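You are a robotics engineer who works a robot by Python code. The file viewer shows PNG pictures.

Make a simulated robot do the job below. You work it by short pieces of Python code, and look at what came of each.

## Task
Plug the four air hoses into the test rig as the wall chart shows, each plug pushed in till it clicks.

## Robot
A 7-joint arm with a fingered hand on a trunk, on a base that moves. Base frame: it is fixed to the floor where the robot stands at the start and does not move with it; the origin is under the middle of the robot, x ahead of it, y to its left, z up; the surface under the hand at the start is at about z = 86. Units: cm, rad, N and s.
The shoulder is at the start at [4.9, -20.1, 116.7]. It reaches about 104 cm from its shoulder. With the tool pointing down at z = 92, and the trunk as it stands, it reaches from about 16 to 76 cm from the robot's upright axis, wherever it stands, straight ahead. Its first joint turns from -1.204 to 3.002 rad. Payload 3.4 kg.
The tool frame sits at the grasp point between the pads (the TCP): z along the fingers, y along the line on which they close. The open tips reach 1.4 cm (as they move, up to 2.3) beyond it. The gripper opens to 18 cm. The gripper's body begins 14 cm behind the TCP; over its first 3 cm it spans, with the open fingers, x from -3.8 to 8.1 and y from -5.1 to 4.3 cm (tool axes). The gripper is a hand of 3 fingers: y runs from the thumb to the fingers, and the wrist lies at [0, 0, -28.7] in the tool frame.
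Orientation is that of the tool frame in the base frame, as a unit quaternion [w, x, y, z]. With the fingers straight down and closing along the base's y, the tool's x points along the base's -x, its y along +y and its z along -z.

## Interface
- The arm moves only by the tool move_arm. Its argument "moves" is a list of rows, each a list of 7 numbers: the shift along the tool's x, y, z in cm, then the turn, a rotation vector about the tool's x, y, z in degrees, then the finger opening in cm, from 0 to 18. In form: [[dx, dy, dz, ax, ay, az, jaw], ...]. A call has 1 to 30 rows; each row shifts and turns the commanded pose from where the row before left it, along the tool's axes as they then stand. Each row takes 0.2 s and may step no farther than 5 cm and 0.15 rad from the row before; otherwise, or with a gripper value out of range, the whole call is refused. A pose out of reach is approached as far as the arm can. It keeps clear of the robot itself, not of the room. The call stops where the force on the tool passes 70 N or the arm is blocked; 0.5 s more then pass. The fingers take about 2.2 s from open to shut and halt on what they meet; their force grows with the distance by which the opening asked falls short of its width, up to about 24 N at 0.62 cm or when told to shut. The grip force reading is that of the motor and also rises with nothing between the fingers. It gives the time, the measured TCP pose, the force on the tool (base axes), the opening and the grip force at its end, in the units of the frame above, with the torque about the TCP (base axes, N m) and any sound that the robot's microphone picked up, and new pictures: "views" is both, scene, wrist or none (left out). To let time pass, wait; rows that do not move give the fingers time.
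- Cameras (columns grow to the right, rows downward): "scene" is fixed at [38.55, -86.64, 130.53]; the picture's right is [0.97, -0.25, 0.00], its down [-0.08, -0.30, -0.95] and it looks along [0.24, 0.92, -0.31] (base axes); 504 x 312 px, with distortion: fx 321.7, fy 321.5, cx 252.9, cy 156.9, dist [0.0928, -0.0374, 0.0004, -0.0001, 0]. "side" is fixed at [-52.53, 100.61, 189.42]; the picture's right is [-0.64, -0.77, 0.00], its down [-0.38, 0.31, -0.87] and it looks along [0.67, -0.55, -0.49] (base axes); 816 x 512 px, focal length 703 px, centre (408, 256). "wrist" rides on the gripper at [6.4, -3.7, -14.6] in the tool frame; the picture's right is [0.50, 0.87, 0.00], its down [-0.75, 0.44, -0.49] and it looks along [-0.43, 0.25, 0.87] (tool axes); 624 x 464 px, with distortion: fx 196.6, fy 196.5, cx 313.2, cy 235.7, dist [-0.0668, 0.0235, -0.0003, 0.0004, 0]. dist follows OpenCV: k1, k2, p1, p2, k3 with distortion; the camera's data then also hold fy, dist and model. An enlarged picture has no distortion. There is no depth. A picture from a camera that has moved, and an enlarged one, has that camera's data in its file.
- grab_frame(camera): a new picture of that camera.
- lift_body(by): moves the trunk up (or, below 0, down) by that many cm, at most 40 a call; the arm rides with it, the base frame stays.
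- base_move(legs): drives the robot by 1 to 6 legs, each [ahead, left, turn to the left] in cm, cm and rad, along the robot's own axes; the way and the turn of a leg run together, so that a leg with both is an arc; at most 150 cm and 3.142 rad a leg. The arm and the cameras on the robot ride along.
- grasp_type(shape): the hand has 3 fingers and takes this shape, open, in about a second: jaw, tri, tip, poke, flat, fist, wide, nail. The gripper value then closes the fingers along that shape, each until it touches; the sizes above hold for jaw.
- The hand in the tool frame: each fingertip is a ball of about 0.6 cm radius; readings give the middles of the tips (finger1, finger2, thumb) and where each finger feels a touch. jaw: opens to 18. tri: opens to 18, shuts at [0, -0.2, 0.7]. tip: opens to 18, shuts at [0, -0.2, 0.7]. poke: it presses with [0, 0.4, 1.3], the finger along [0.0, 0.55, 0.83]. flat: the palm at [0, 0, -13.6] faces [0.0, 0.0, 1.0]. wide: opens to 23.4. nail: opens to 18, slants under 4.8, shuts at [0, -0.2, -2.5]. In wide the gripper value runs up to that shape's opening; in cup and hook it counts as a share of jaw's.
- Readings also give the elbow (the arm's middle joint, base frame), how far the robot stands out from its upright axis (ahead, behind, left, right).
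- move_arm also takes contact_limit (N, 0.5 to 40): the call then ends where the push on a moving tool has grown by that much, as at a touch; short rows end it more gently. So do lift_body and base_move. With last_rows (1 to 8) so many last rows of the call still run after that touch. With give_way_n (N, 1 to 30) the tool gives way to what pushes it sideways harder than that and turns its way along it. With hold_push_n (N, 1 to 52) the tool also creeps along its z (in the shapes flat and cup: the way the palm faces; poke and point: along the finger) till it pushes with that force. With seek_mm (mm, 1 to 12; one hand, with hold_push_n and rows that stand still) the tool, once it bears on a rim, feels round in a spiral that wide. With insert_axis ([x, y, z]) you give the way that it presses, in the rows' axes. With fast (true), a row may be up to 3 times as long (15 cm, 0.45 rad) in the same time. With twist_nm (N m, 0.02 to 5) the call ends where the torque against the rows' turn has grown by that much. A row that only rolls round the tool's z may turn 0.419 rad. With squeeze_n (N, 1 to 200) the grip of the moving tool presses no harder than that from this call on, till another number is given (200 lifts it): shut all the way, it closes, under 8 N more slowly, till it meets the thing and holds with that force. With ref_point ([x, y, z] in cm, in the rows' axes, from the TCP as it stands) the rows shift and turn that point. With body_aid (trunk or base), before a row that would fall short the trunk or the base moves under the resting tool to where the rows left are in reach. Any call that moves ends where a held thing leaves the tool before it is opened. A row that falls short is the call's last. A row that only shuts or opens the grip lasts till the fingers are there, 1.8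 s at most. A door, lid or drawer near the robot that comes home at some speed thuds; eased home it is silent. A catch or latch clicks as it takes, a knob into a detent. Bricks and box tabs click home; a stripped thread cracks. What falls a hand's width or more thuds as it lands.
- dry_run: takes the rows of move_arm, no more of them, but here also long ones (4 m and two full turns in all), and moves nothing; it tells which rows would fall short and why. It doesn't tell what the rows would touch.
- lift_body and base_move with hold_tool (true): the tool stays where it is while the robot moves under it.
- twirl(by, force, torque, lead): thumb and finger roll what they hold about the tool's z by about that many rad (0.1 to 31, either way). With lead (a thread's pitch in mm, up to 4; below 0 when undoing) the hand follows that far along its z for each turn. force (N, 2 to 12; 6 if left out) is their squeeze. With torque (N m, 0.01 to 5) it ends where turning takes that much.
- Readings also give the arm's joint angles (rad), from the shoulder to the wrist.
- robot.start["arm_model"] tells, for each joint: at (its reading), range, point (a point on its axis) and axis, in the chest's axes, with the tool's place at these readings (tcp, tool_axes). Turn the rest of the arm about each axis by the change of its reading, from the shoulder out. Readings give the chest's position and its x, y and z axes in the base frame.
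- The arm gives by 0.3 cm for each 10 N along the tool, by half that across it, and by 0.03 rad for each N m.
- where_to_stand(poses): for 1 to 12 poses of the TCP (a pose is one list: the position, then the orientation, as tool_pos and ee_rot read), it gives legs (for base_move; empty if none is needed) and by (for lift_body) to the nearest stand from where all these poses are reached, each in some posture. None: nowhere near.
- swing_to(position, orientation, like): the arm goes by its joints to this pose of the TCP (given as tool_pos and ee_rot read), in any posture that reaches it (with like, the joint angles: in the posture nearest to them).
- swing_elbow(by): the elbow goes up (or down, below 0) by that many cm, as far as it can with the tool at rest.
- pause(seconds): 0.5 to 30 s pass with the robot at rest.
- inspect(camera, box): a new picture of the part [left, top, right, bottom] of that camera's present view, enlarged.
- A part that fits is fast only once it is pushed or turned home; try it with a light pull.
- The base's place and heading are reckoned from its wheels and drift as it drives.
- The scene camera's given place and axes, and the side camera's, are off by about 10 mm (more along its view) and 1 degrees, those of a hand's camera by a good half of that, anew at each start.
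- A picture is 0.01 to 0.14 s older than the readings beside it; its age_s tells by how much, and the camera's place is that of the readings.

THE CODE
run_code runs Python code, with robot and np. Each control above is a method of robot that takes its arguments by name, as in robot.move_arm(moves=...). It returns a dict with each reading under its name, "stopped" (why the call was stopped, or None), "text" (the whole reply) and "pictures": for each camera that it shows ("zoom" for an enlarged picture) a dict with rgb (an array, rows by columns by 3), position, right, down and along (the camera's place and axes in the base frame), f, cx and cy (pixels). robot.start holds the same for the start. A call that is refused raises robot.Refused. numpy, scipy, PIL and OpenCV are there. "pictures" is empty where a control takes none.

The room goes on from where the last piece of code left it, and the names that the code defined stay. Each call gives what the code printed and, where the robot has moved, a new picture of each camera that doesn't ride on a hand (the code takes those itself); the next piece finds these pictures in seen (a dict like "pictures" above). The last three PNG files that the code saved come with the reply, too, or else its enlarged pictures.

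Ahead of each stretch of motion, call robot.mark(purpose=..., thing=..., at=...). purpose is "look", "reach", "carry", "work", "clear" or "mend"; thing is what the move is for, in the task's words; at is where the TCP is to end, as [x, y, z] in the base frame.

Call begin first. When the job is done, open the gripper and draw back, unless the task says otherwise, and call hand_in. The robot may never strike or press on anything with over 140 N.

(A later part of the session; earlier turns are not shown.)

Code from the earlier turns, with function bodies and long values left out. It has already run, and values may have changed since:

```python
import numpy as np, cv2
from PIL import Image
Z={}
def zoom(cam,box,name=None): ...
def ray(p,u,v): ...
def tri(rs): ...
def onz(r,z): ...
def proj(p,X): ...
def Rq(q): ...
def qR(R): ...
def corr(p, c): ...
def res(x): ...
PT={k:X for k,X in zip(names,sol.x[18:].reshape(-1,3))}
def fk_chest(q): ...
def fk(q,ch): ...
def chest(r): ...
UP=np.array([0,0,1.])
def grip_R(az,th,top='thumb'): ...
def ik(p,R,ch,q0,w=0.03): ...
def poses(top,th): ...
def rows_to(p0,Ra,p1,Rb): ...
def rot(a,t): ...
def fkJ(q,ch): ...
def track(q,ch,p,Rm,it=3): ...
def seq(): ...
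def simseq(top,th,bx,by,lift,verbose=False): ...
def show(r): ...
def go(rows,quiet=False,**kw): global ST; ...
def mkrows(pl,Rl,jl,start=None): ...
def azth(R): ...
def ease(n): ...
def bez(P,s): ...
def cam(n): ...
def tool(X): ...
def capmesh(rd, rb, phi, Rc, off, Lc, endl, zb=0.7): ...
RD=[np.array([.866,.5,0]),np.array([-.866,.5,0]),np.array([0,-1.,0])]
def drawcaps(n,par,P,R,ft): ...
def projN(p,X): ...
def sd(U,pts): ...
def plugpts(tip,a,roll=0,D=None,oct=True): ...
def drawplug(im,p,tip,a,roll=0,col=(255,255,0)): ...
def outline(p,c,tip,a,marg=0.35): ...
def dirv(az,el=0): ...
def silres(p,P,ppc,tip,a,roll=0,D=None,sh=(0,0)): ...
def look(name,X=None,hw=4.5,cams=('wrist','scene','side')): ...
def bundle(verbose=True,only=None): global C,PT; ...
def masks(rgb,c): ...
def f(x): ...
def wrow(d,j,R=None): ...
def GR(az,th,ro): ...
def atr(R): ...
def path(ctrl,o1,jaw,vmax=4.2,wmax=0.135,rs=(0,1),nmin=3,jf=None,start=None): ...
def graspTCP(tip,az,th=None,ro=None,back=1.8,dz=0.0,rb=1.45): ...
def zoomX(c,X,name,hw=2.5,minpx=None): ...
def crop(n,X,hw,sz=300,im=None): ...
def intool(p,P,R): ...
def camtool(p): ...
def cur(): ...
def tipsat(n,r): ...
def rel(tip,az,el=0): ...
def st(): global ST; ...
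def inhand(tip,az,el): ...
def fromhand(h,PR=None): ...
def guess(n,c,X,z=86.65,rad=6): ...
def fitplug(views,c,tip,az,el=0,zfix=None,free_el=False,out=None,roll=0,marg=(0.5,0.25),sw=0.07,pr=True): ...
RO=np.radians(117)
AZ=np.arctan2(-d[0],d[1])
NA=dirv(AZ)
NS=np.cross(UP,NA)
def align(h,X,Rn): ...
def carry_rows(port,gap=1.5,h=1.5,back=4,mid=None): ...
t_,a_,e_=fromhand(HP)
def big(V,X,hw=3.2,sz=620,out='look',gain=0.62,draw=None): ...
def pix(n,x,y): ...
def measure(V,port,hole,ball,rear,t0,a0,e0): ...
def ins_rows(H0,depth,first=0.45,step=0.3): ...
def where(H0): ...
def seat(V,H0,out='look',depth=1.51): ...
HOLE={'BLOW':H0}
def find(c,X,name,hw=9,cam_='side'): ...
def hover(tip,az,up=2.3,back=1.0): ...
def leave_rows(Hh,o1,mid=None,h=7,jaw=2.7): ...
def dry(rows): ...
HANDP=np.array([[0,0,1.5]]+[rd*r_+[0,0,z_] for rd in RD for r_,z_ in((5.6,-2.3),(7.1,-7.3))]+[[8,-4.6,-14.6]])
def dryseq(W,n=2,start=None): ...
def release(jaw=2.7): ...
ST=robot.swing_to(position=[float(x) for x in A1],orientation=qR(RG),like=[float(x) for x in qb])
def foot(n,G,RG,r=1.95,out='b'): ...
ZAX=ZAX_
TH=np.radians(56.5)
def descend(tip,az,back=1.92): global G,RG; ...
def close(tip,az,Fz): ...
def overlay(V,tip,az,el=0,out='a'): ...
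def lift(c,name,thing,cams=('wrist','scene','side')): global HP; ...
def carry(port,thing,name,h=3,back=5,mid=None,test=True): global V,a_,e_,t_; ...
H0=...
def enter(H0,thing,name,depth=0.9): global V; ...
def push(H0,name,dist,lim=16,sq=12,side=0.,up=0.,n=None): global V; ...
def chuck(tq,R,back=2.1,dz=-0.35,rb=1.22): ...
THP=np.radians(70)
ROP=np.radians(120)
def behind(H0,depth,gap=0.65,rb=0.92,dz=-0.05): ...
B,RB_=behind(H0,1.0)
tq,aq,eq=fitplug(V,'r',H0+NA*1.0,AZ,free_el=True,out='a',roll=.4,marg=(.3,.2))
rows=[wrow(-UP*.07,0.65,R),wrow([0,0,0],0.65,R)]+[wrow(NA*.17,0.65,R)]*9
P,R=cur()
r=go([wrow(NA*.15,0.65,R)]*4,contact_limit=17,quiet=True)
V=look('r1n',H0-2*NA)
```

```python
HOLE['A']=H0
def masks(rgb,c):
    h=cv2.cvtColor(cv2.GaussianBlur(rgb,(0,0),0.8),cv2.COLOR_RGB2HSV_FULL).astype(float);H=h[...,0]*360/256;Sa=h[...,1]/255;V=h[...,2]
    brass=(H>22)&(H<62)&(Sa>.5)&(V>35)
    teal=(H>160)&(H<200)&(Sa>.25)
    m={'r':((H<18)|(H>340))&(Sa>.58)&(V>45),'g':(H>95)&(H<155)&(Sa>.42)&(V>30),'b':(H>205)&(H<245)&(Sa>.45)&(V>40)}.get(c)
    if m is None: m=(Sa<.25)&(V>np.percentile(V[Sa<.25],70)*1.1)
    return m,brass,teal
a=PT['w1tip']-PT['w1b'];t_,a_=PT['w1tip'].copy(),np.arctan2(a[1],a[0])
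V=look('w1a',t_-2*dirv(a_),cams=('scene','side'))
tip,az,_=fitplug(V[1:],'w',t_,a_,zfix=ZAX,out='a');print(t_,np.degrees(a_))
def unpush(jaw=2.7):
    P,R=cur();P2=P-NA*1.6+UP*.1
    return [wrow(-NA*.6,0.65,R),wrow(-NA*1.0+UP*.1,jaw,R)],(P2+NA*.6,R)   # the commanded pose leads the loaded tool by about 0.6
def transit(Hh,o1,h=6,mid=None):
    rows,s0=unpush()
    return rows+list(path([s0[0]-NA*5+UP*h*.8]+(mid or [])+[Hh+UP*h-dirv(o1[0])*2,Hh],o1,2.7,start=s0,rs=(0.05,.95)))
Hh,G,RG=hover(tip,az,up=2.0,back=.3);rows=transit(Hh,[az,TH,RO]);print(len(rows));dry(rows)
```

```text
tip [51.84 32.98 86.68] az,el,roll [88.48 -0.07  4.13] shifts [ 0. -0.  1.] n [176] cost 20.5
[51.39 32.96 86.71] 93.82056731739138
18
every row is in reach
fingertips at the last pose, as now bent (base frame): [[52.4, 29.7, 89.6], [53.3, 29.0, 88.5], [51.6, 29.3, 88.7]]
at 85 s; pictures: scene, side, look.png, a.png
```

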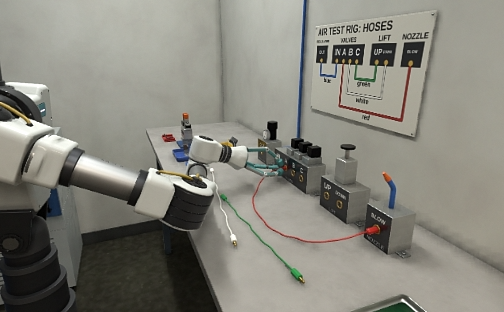

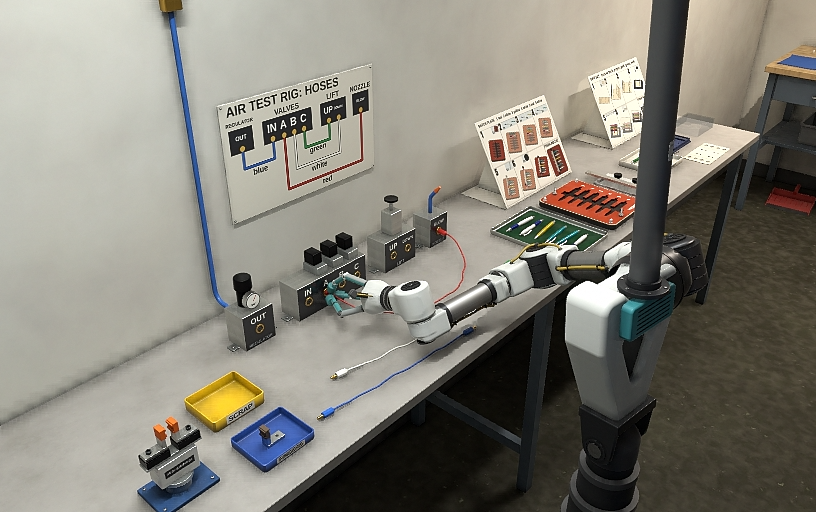

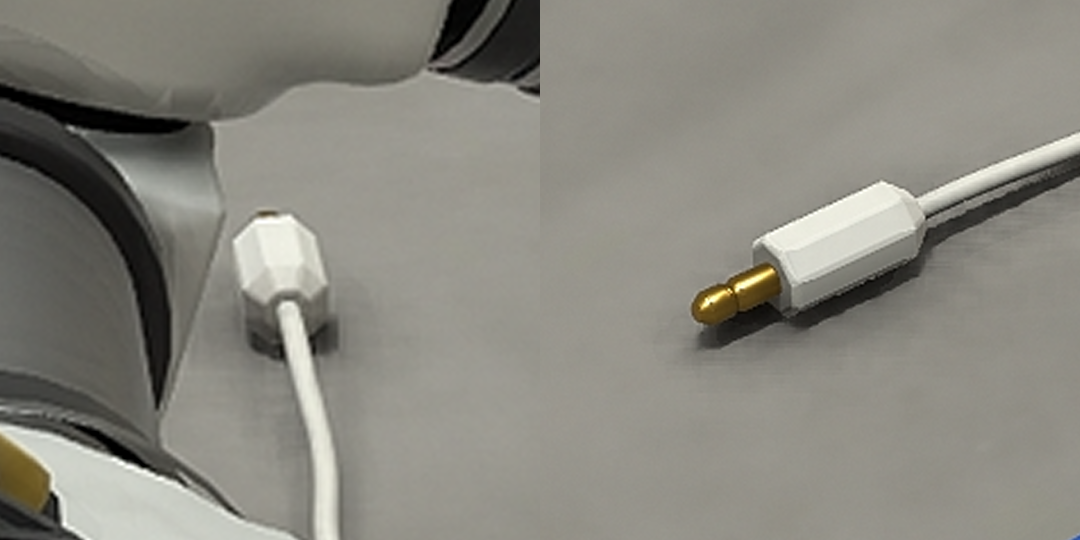

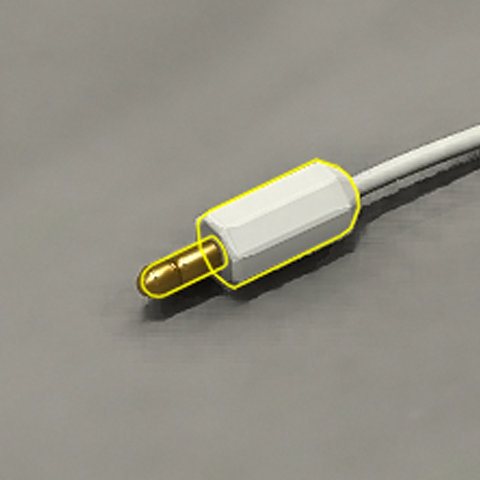

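```python
robot.mark(purpose='reach',thing='white hose plug (left end)',at=[float(x) for x in G])
r=go(rows,quiet=True);print(r['stopped'],cur()[0],Hh,r['joint angles'],r['contact_force'],r.get('heard'))
V=look('sA2',HOLE['A']-2*NA,cams=('scene','side'));seat(V,HOLE['A'],out='b')
V=look('w1b',tip-2*dirv(az),cams=('wrist','side'));tip,az,_=fitplug(V,'w',tip,az,zfix=ZAX,out='a',sw=0.02);rel(tip,az)
```

```text
None [52.17 29.06 89.61] [51.77 29.   89.69] [1.815, 0.253, -2.147, 1.864, 0.881, -0.047, 1.798] [-1.2, 0.1, -0.2] None
tip [51.96 33.25 86.71] az,el,roll [86.63 -0.14  7.74] shifts [ 0.01 -0.    0.22 -0.01  1.02] n [128, 135] cost 25.7
tips vs plug face (fwd,left,up): [array([-1.1 , -0.49,  4.17]), array([-2.62, -2.11,  1.58]), array([-2.52,  1.3 ,  1.64])]
at 90 s; pictures: scene, side, b.png, look.png, a.png
```

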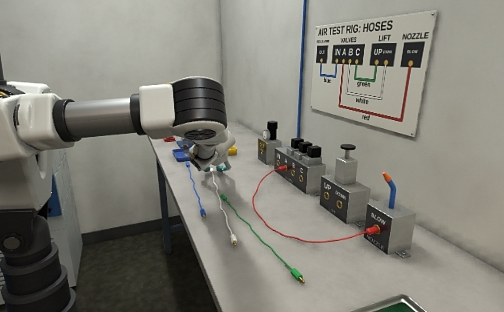

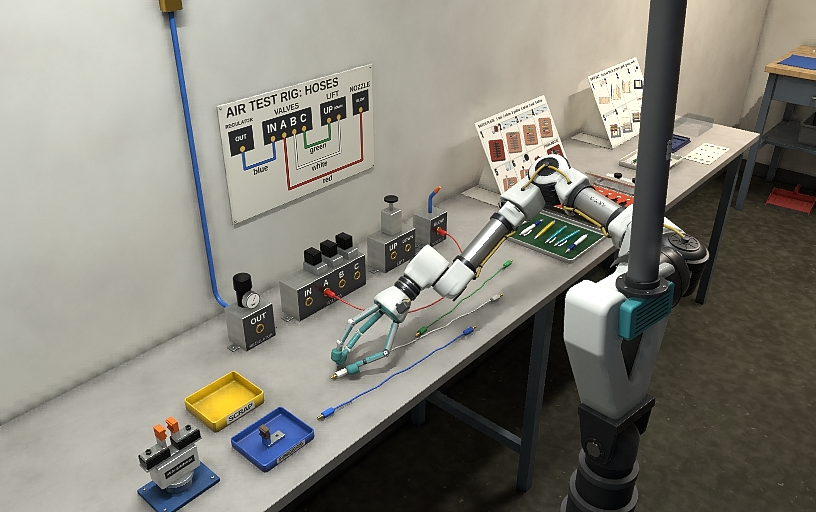

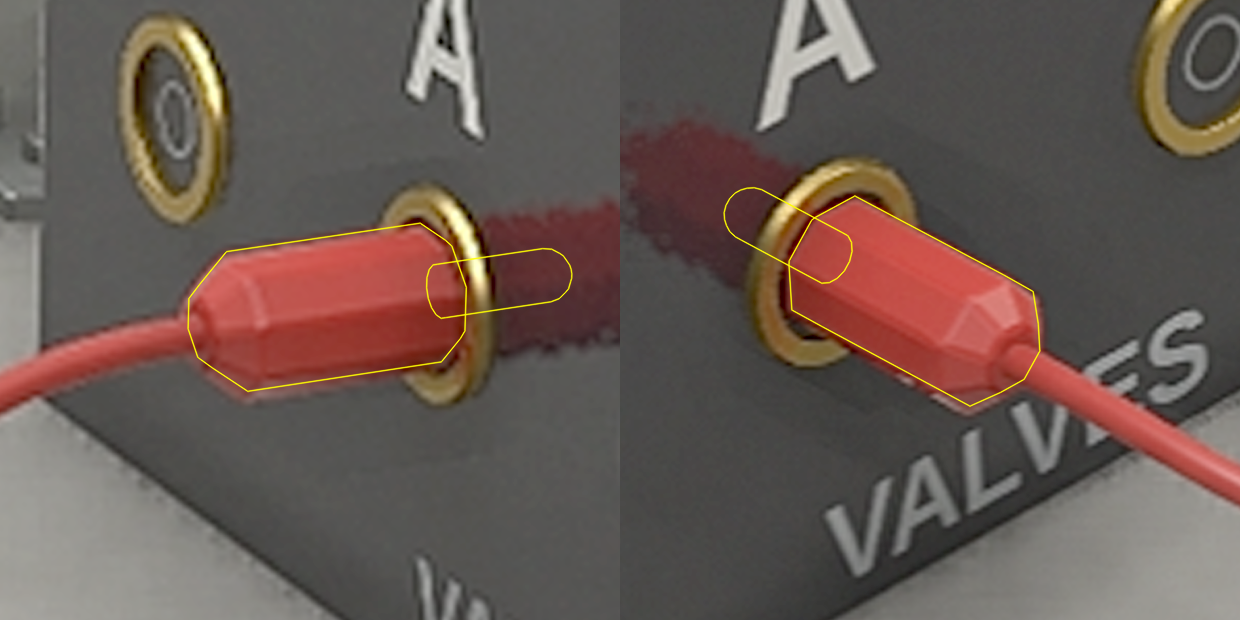

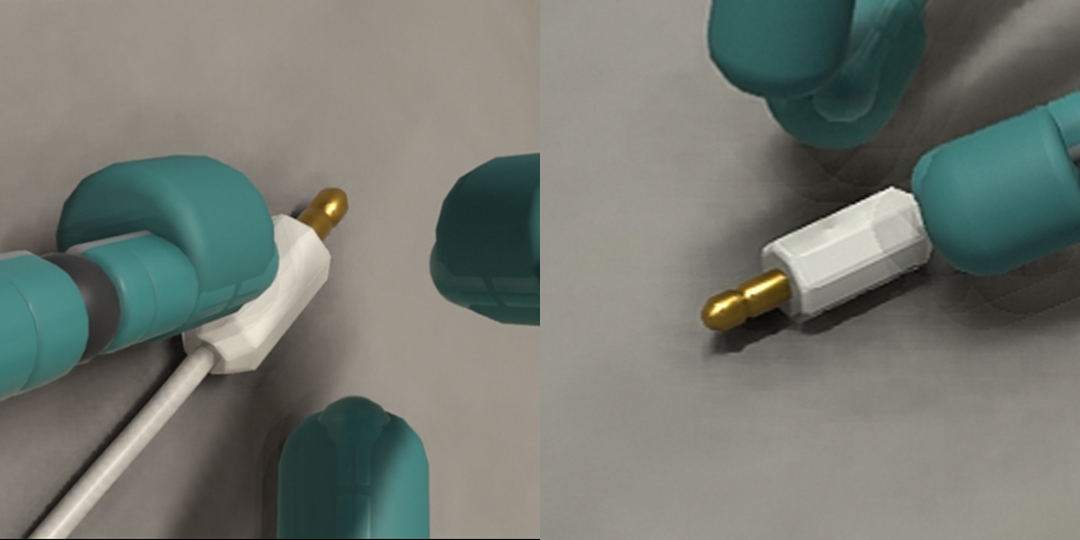

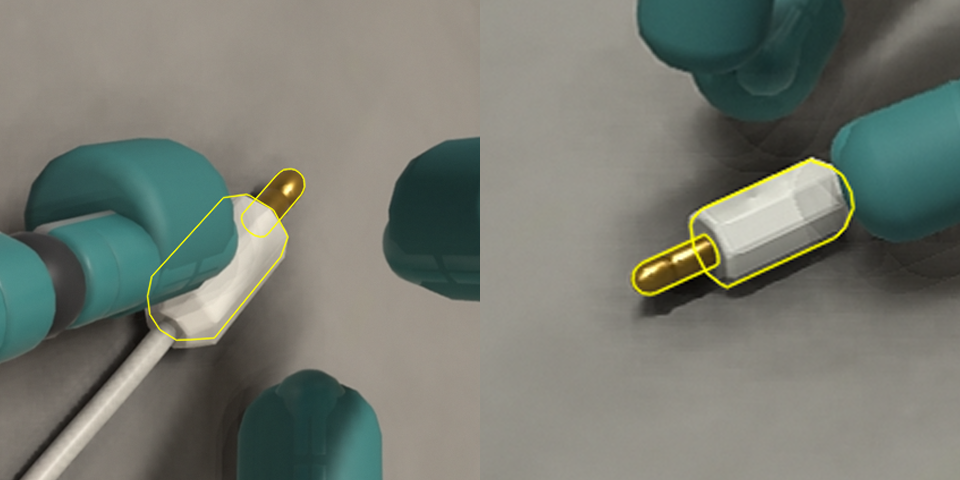

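```python
def descend(tip,az,back=1.7):
    global G,RG
    G,RG=graspTCP(tip,az,dz=0.08,rb=1.3,back=back)
    rows=list(path([G+UP*1.6,G+UP*1.0,G],[az,TH,RO],2.7,vmax=0.8,rs=(0,.6)))
    rows+=[wrow(-UP*.17,2.1,RG),wrow(-UP*.05,2.1,RG)]
    r=go(rows,quiet=True,squeeze_n=6);print('down',r['stopped'],cur()[0],G,'F',r['contact_force'],r['finger_gap'],r['finger_force']);rel(tip,az)
    return r['contact_force'][2]
def close(tip,az,Fz):
    dz=float(np.clip((Fz-5.5)*0.03,-.2,.2))
    r=go([wrow(UP*dz,0),wrow([0,0,0],0),wrow([0,0,0],0)],squeeze_n=6,quiet=True)
    print('shut',r['stopped'],'F',r['contact_force'],'gap',r['finger_gap'],r['finger_force'],r['fingertips']);rel(tip,az)
robot.mark(purpose='reach',thing='white hose plug (left end)',at=[float(x) for x in graspTCP(tip,az,rb=1.3,back=1.7)[0]])
Fz=descend(tip,az);close(tip,az,Fz)
V=look('w1c',tip-2*dirv(az),cams=('wrist','side'));tip2,az2,el2=fitplug(V,'w',tip,az,free_el=True,sw=0.02);rel(tip2,az2,el2);overlay(V,tip2,az2,el2,'look')
```

```text
down None [51.74 29.74 87.56] [51.79 29.82 87.72] F [0.1, -2.2, 7.6] 1.96 0.2
tips vs plug face (fwd,left,up): [array([-0.58, -0.03,  1.77]), array([-1.78, -1.31, -0.14]), array([-1.87,  1.4 , -0.16])]
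touch: [None, array([-2.22, -1.9 , -0.79]), array([-1.43,  1.25, -0.88])]
shut None F [0.5, 0.6, 3.1] gap 1.38 6.1 [[0.7, 0.45, 0.66], [-0.82, 0.84, 0.66], [-0.04, -1.25, 0.68]]
tips vs plug face (fwd,left,up): [array([-1.07, -0.1 ,  1.18]), array([-1.71, -1.15,  0.2 ]), array([-1.85,  1.07, -0.03])]
touch: [array([-0.89, -0.15,  0.67]), array([-1.84, -0.76,  0.07]), array([-1.88,  0.6 ,  0.04])]
tip [51.74 32.91 86.53] az,el,roll [87.58  0.97 15.55] shifts [-0.01 -0.   -0.1  -0.01  0.97] n [79, 123] cost 70.5
tips vs plug face (fwd,left,up): [array([-0.69, -0.26,  1.4 ]), array([-1.37, -1.29,  0.43]), array([-1.48,  0.93,  0.2 ])]
touch: [array([-0.52, -0.3 ,  0.88]), array([-1.5 , -0.91,  0.31]), array([-1.52,  0.45,  0.28])]
at 92 s; pictures: scene, side, look.png
```

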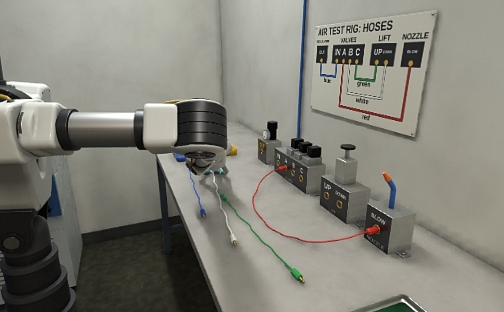

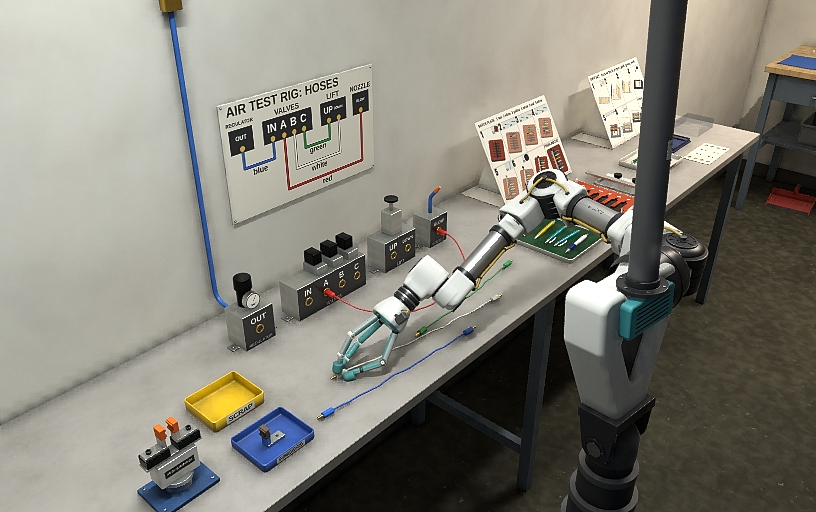

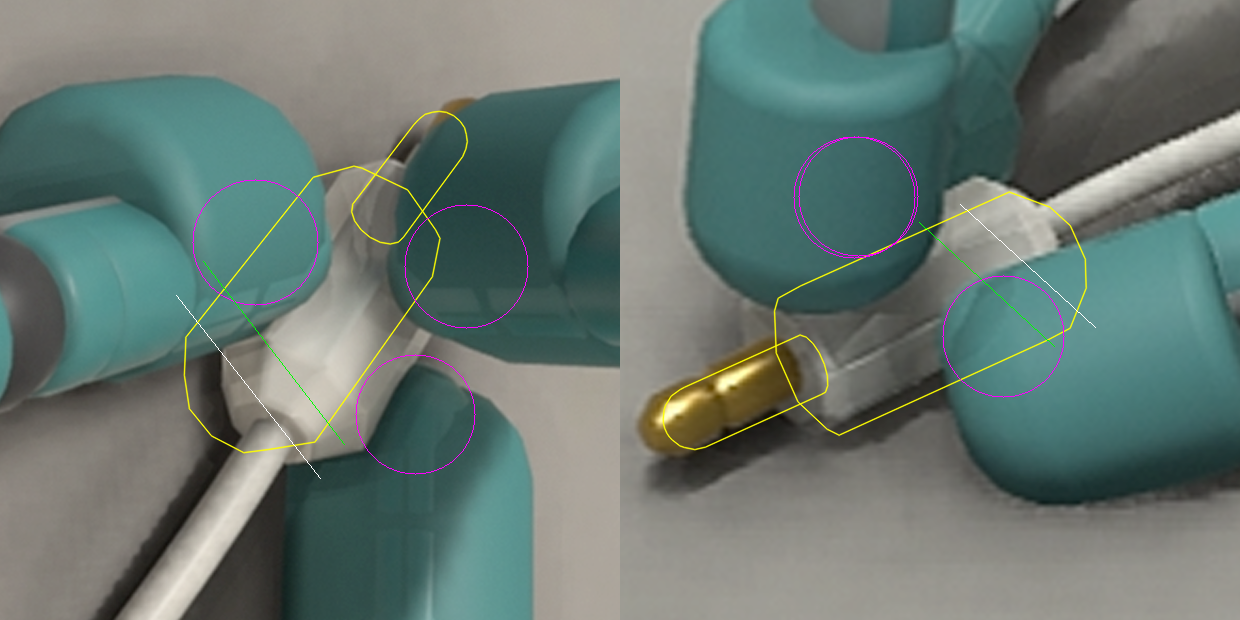

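```python
HP=inhand(tip,az,-0.02);print(HP)
def carry_rows(port,gap=1.5,h=1.5,back=4,mid=None):
    T,RT=align(HP,PT[port]-NA*gap,GR(AZ,TH,RO));P,R=cur()
    pre=[wrow(UP*.4,0,R),wrow(UP*.9,0,R)];P2=P+UP*1.2
    ctrl=[P2+UP*h]+(mid or [])+[T-NA*back+UP*h*.6,T]
    return pre+list(path(ctrl,atr(RT),0,vmax=3.2,wmax=0.12,rs=(0.03,.92),start=(P2,R))),T,RT
carry('B','white hose plug to B','w1d',h=5,back=7)
```

```text
(array([1.14, 0.58, 3.46]), array([0.47, 0.25, 0.84]))
20 [72.49 10.42 91.23] [  8.26  57.58 117.  ] every row is in reach
None [72.51 10.51 91.32] [-0.5, 0.6, -0.9] gap 1.37 4.0 [[0.66, 0.17, 0.64], [-1.03, 0.65, 0.7], [-0.04, -1.3, 0.56]] [1.372, 0.298, -1.658, 1.822, 0.237, -1.391, 2.669] [40.98, -28.27, 105.65]
at 97 s; pictures: scene, side, look.png
```

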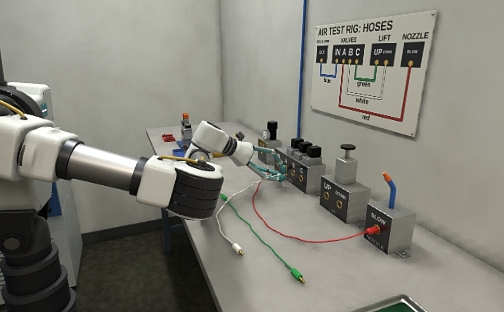

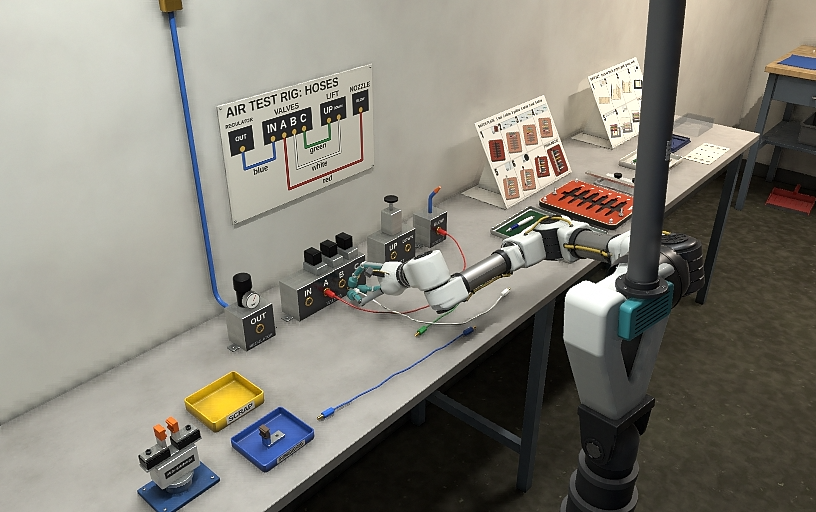

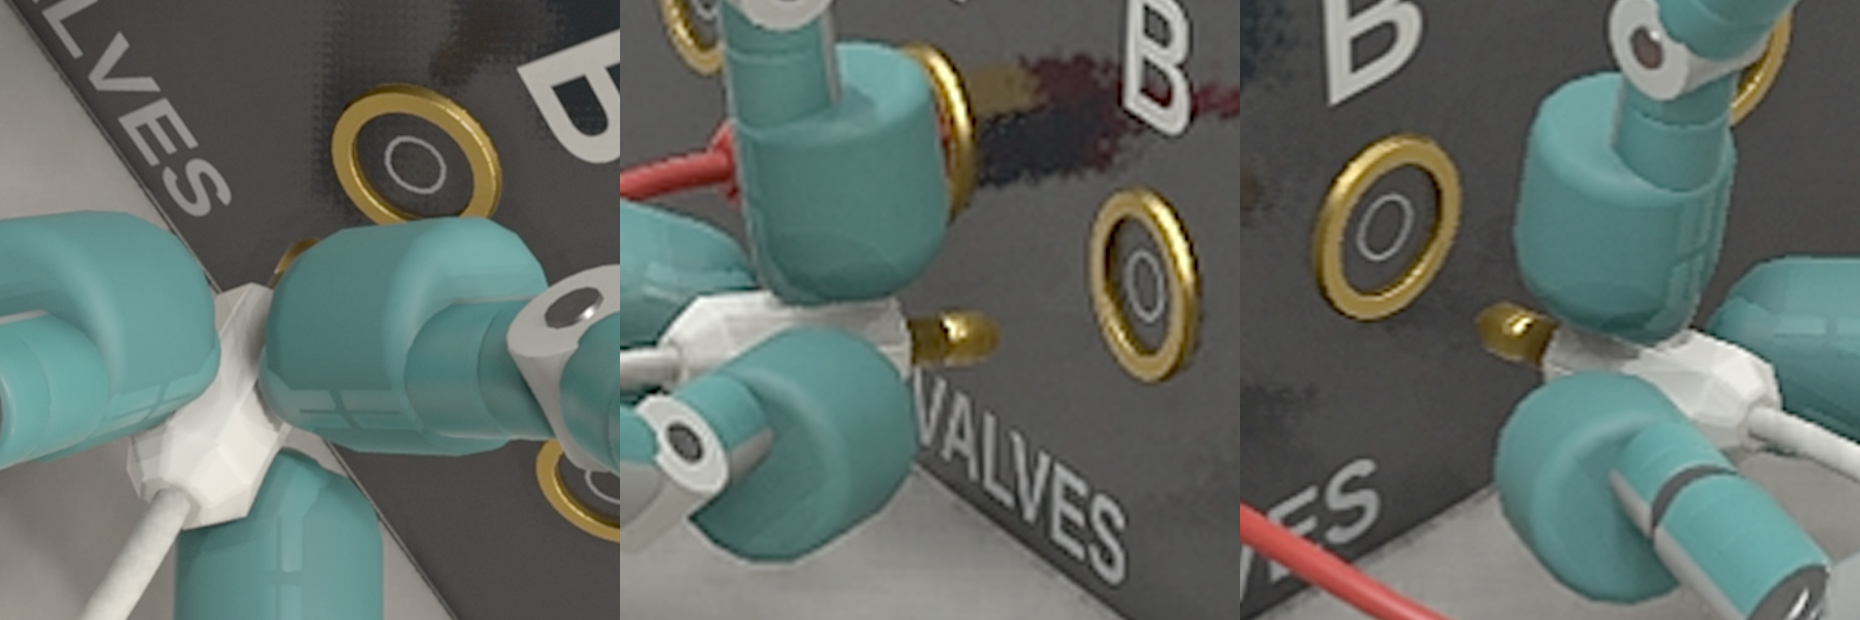

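```python
H0,tip2,az2,el2=measure(V,'B',[(415,165),(1146,286),(1386,227)],[None,(976,336),(1501,328)],[(174,503),(672,367),(1758,421)],t_,a_,e_)
HP=inhand(tip2,az2,el2);print(HP);rel(tip2,az2,el2)
```

```text
hole [77.64 11.2  90.49] vs [77.54 11.15 90.45] view shifts [array([ 0.09, -0.11]), array([-0.03,  0.07]), array([0.07, 0.03])] cost 5.6
tip - hole (fwd,left,up) [-1.88  0.22 -0.39] yaw,pitch [ 3.72 -3.66]
(array([0.76, 0.15, 3.43]), array([0.46, 0.16, 0.88]))
tips vs plug face (fwd,left,up): [array([-0.97,  0.1 ,  1.28]), array([-1.62, -1.05,  0.11]), array([-1.59,  1.14,  0.19])]
touch: [array([-0.99,  0.06,  0.72]), array([-1.63, -0.54,  0.17]), array([-1.63,  0.69,  0.23])]
at 97 s; pictures: a.png
```

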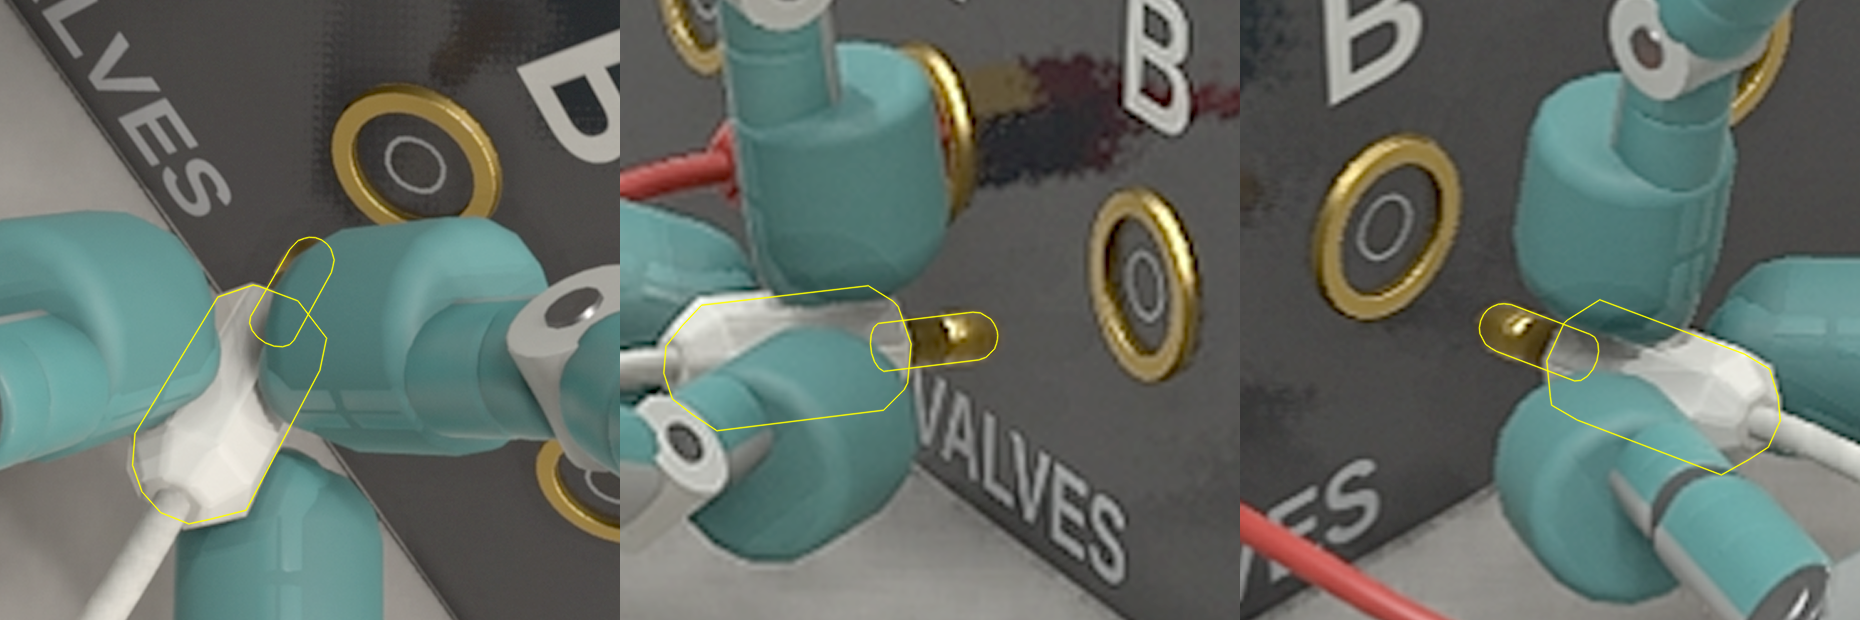

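```python
def enter(H0,thing,name,depth=1.1,lim=6.5):
    global V
    rows,T=ins_rows(H0,depth,first=.55)
    robot.mark(purpose='work',thing=thing,at=[float(x) for x in T])
    r=go(rows,contact_limit=lim,quiet=True);print(r['stopped'],r.get('heard'),'gap',r['finger_gap'],r['finger_force'],r['fingertips']);where(H0)
    V=look(name,H0-2*NA);big(V,H0-1.6*NA,hw=3.2,draw=lambda im,p,n:drawplug(im,p,H0+NA*.8,NA))
enter(H0,'push white plug into B','w1e')
```

```text
None None gap 1.28 5.8 [[0.5, 0.2, 0.61], [-1.03, 0.65, 0.7], [-0.04, -1.3, 0.56]]
stem tip by the hand (fwd,left,up) [ 1.05 -0.1  -0.03] force [-4.06 -0.14  0.3 ]
at 99 s; pictures: scene, side, look.png
```

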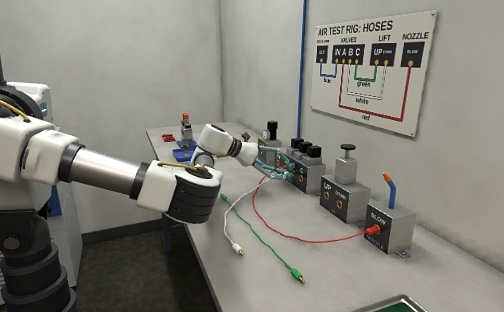

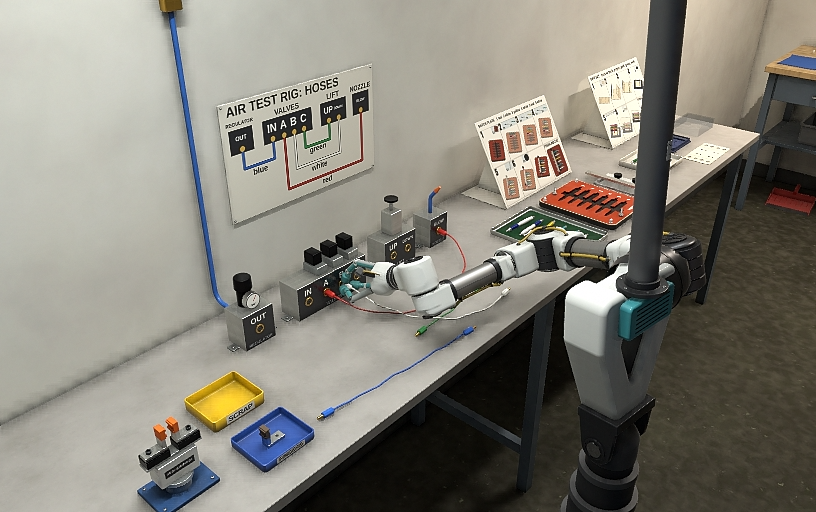

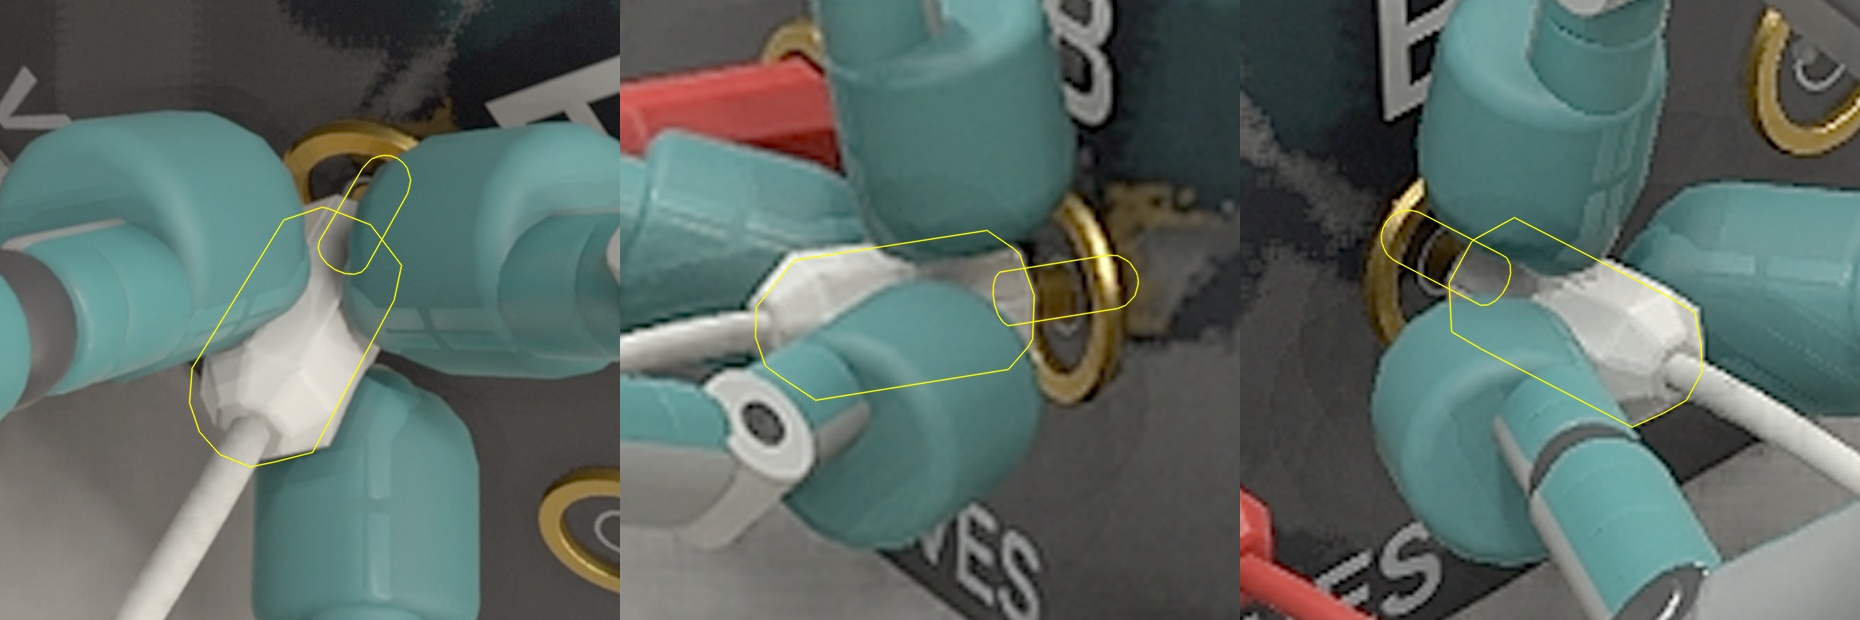

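```python
def shift_back(H0,depth,thing,name):
    global V,BP
    P,R=cur();F=np.array(ST['contact_force']);Pc=P-F*0.035
    BP,RB_=behind(H0,depth,gap=0.7,dz=-0.1)
    robot.mark(purpose='work',thing=thing,at=[float(x) for x in BP])
    rows=[wrow([0,0,0],2.0,R)]+list(path([BP],[AZ,THP,ROP],2.0,vmax=.9,wmax=.11,start=(Pc,R)))+[wrow([0,0,0],0.65,RB_)]
    r=go(rows,quiet=True,squeeze_n=200);print(r['stopped'],cur()[0],BP,r['contact_force'],r['finger_gap'],r['finger_force'],r['joint angles'],r['elbow']);rel(H0+NA*depth,AZ)
    V=look(name,H0-3*NA);big(V,H0-2.2*NA,hw=3.2,draw=lambda im,p,n:drawplug(im,p,H0+NA*depth,NA))
shift_back(H0,0.8,'push white plug into B','w1f')
```

```text
None [72.9  10.4  91.09] [73.08 10.57 91.07] [-0.9, 0.1, -0.3] 0.46 0.0 [1.199, 0.304, -1.627, 1.772, -0.143, -1.344, 2.637] [38.47, -28.37, 100.05]
tips vs plug face (fwd,left,up): [array([-3.11, -0.11,  1.28]), array([-3.56, -1.08, -0.13]), array([-3.52,  0.61, -0.16])]
at 102 s; pictures: scene, side, look.png
```

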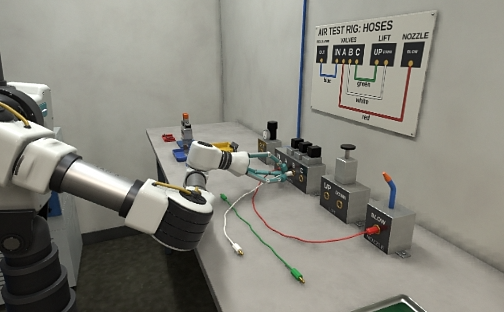

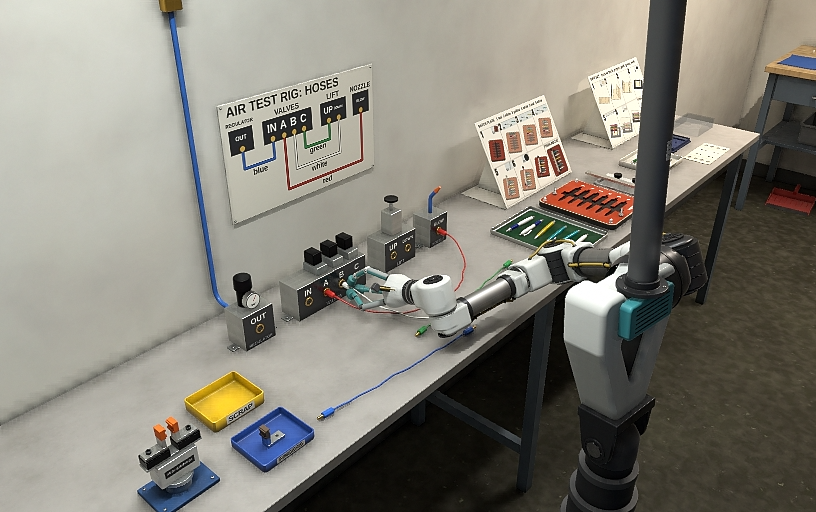

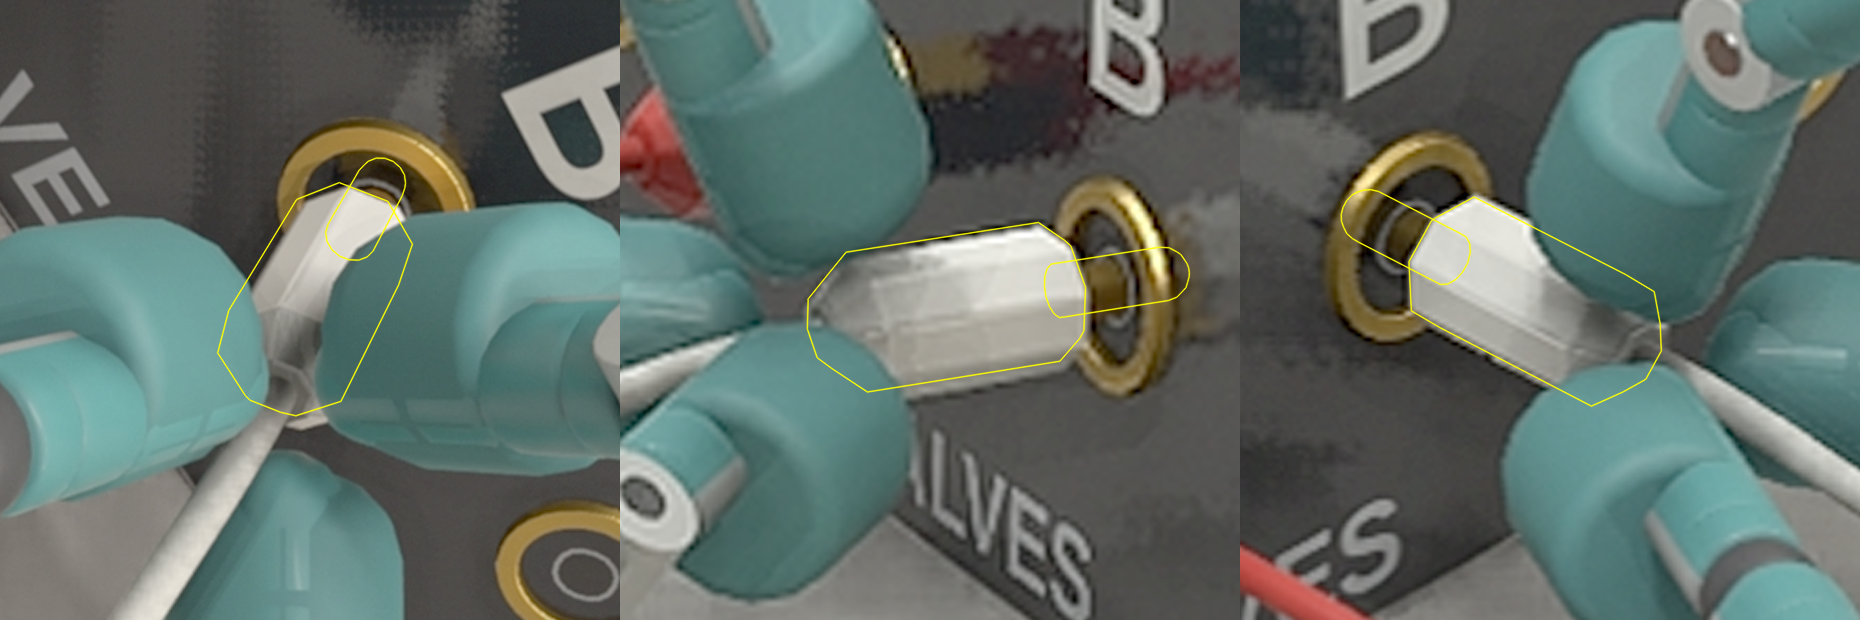

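```python
def home(H0,depth,thing,name,side=None,extra=0.85):
    global V
    P,R=cur();tp=[P+R.apply(t) for t in ST['fingertips']];m=(tp[1]+tp[2])/2-H0
    dist=-2.6-m@NA+extra;side=-(m@NS)*.6 if side is None else side;up=(-0.1-m[2])*.6
    n=int(np.ceil(dist/.25));print('dist',round(dist,2),'side',round(side,2),'up',round(up,2))
    robot.mark(purpose='work',thing=thing,at=[float(x) for x in P+NA*(dist-extra)])
    rows=[wrow(NA*dist/n+(NS*side+UP*up)*(i<2)/2,0.65,R) for i in range(n)]
    r=go(rows,contact_limit=25,quiet=True);F=np.array(r['contact_force'])
    print(r['stopped'],'heard',r.get('heard'),'F',np.array([F@NA,F@NS,F[2]]),'gap',r['finger_gap'],r['finger_force']);rel(H0+NA*1.51,AZ)
    V=look(name,H0-2*NA);seat(V,H0);return r
r=home(H0,0.8,'push white plug into B','w1g');HOLE['B']=H0
```

```text
dist 2.51 side 0.14 up 0.03
None heard snap F [-12.86  -1.05  -1.4 ] gap 1.09 5.5
tips vs plug face (fwd,left,up): [array([-2.04,  0.08,  1.27]), array([-2.52, -0.83, -0.04]), array([-2.48,  0.92,  0.04])]
touch: [array([-2.01,  0.05,  0.76]), array([-2.42, -0.79, -0.  ]), array([-2.34,  0.69,  0.01])]
at 105 s; pictures: scene, side, look.png
```

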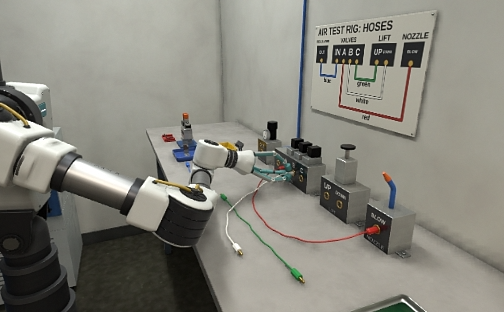

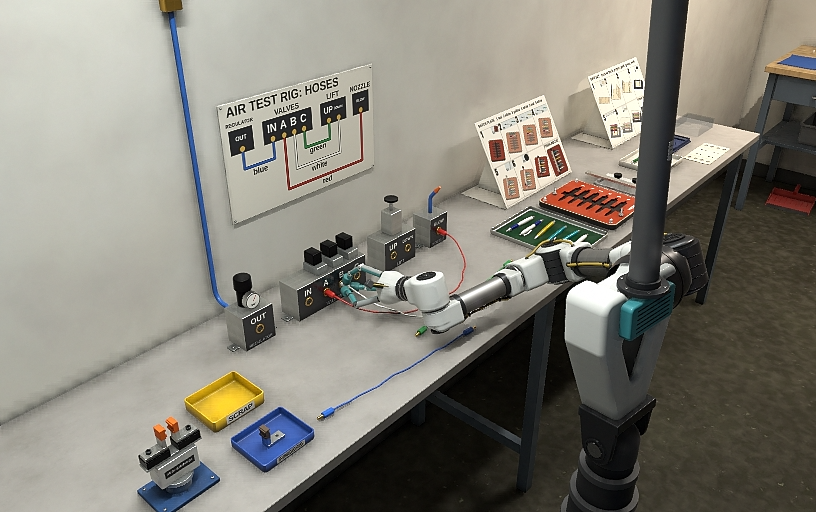

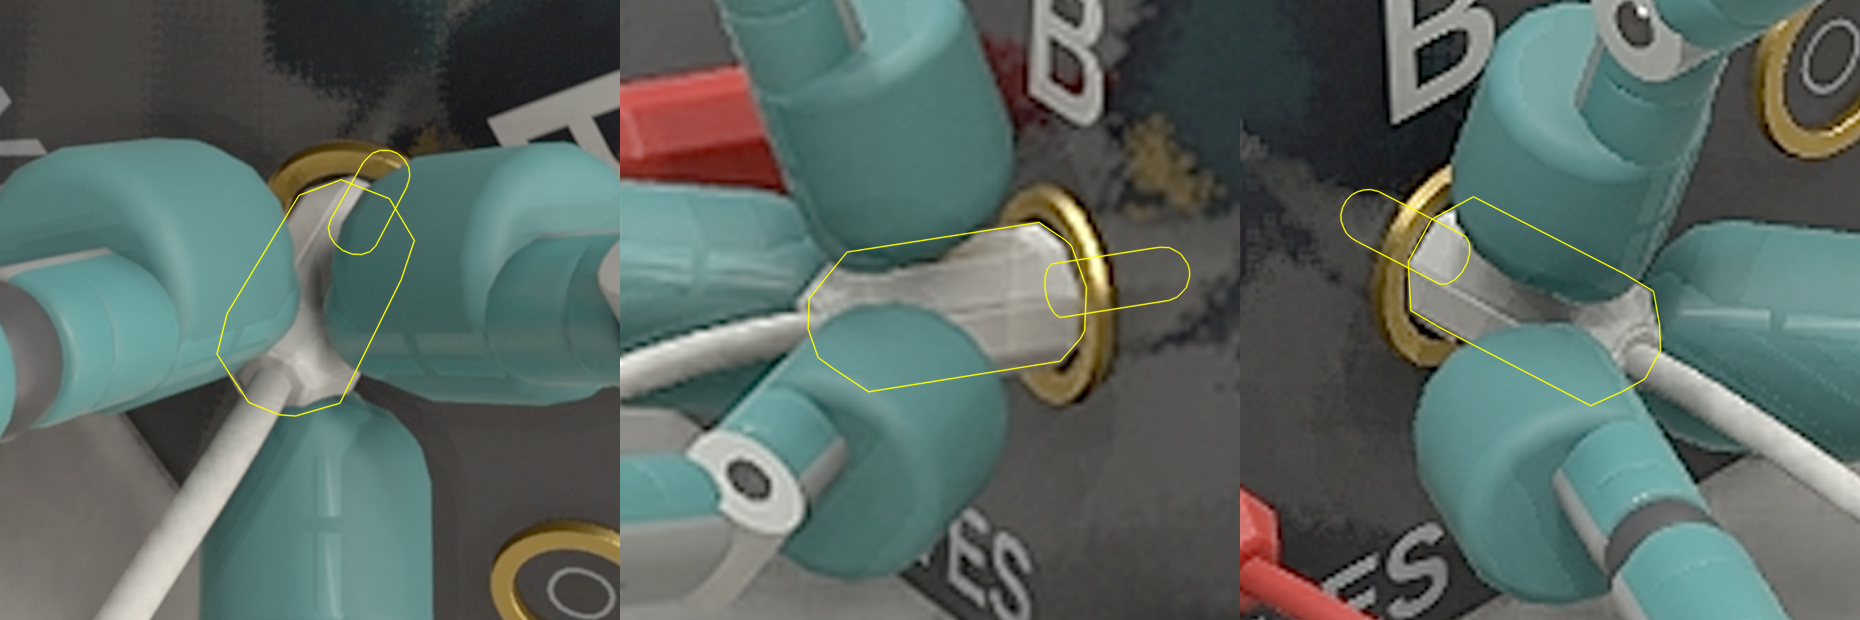

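```python
zoomX('scene',np.array([51,-21,86.7]),'w2z',7);Image.fromarray(Z['w2z']['rgb']).save('b.png')
t_,a_=guess('w2z','w',np.array([51,-20,86.7]),ZAX);print(t_,np.degrees(a_))
V=look('w2a',t_-2*dirv(a_),cams=('scene','side'));tip,az,_=fitplug(V[:1],'w',t_,a_,zfix=ZAX,out='a')
P,R=cur();ch=chest(ST);q=np.array(ST['joint angles']);print(q)
Hh,G,RG=hover(tip,az,up=2.0,back=.3)
def swingtest(L1,oL,A1,RA,like,verbose=True):
    qa,e0,_=ik(L1,GR(*oL),ch,q,w=.1);qb,e1,_=ik(A1,RA,ch,np.array(like),w=.3);out=[]
    for s in np.linspace(0,1,11):
        p,Rm,pts=fk(qa+(qb-qa)*s,ch);d=(A1-L1)/np.linalg.norm(A1-L1);v=p-L1;v=v-d*np.clip(v@d,0,np.linalg.norm(A1-L1))
        out.append(np.r_[p,(p+HANDP@Rm.T)[:,2].min(),np.linalg.norm(v)])
    if verbose: print(qa,round(e0,2),qb,round(e1,2));print(np.array(out))
    return qa,qb,np.array(out)
qa,qb,o=swingtest(P-NA*9+UP*12,[AZ,TH,RO],Hh+UP*12,RG,[2,.2,-2.2,1.5,-1.7,1.7,.5])
```

```text
[ 51.18 -25.1   86.68] -81.18518144898825
tip [ 51.24 -25.03  86.67] az,el,roll [-79.8   -0.12 -17.5 ] shifts [0.   0.03 1.  ] n [149] cost 25.7
[ 1.2   0.28 -1.61  1.7  -0.12 -1.3   2.62]
[ 1.36  0.29 -1.38  2.07  0.36 -1.71  2.49] 0.0 [ 2.27  0.22 -2.25  1.75 -1.51  1.89  0.57] 0.0
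[[ 65.82   9.64 103.27 102.     0.  ]
 [ 66.16  18.95 111.41 108.91  12.38]
 [ 61.61  27.49 118.2  112.9   23.65]
 [ 53.25  34.11 120.95 113.73  32.7 ]
 [ 43.62  37.45 118.23 111.7   38.6 ]
 [ 35.84  36.31 110.61 106.61  40.8 ]
 [ 32.35  30.12 100.63  99.56  39.33]
 [ 33.97  19.3   92.07  90.74  34.59]
 [ 39.47   5.44  88.47  86.97  25.87]
 [ 46.06  -8.96  91.82  90.51  13.91]
 [ 50.5  -21.11 101.68 100.4    0.  ]]
at 105 s; pictures: b.png, look.png, a.png
```

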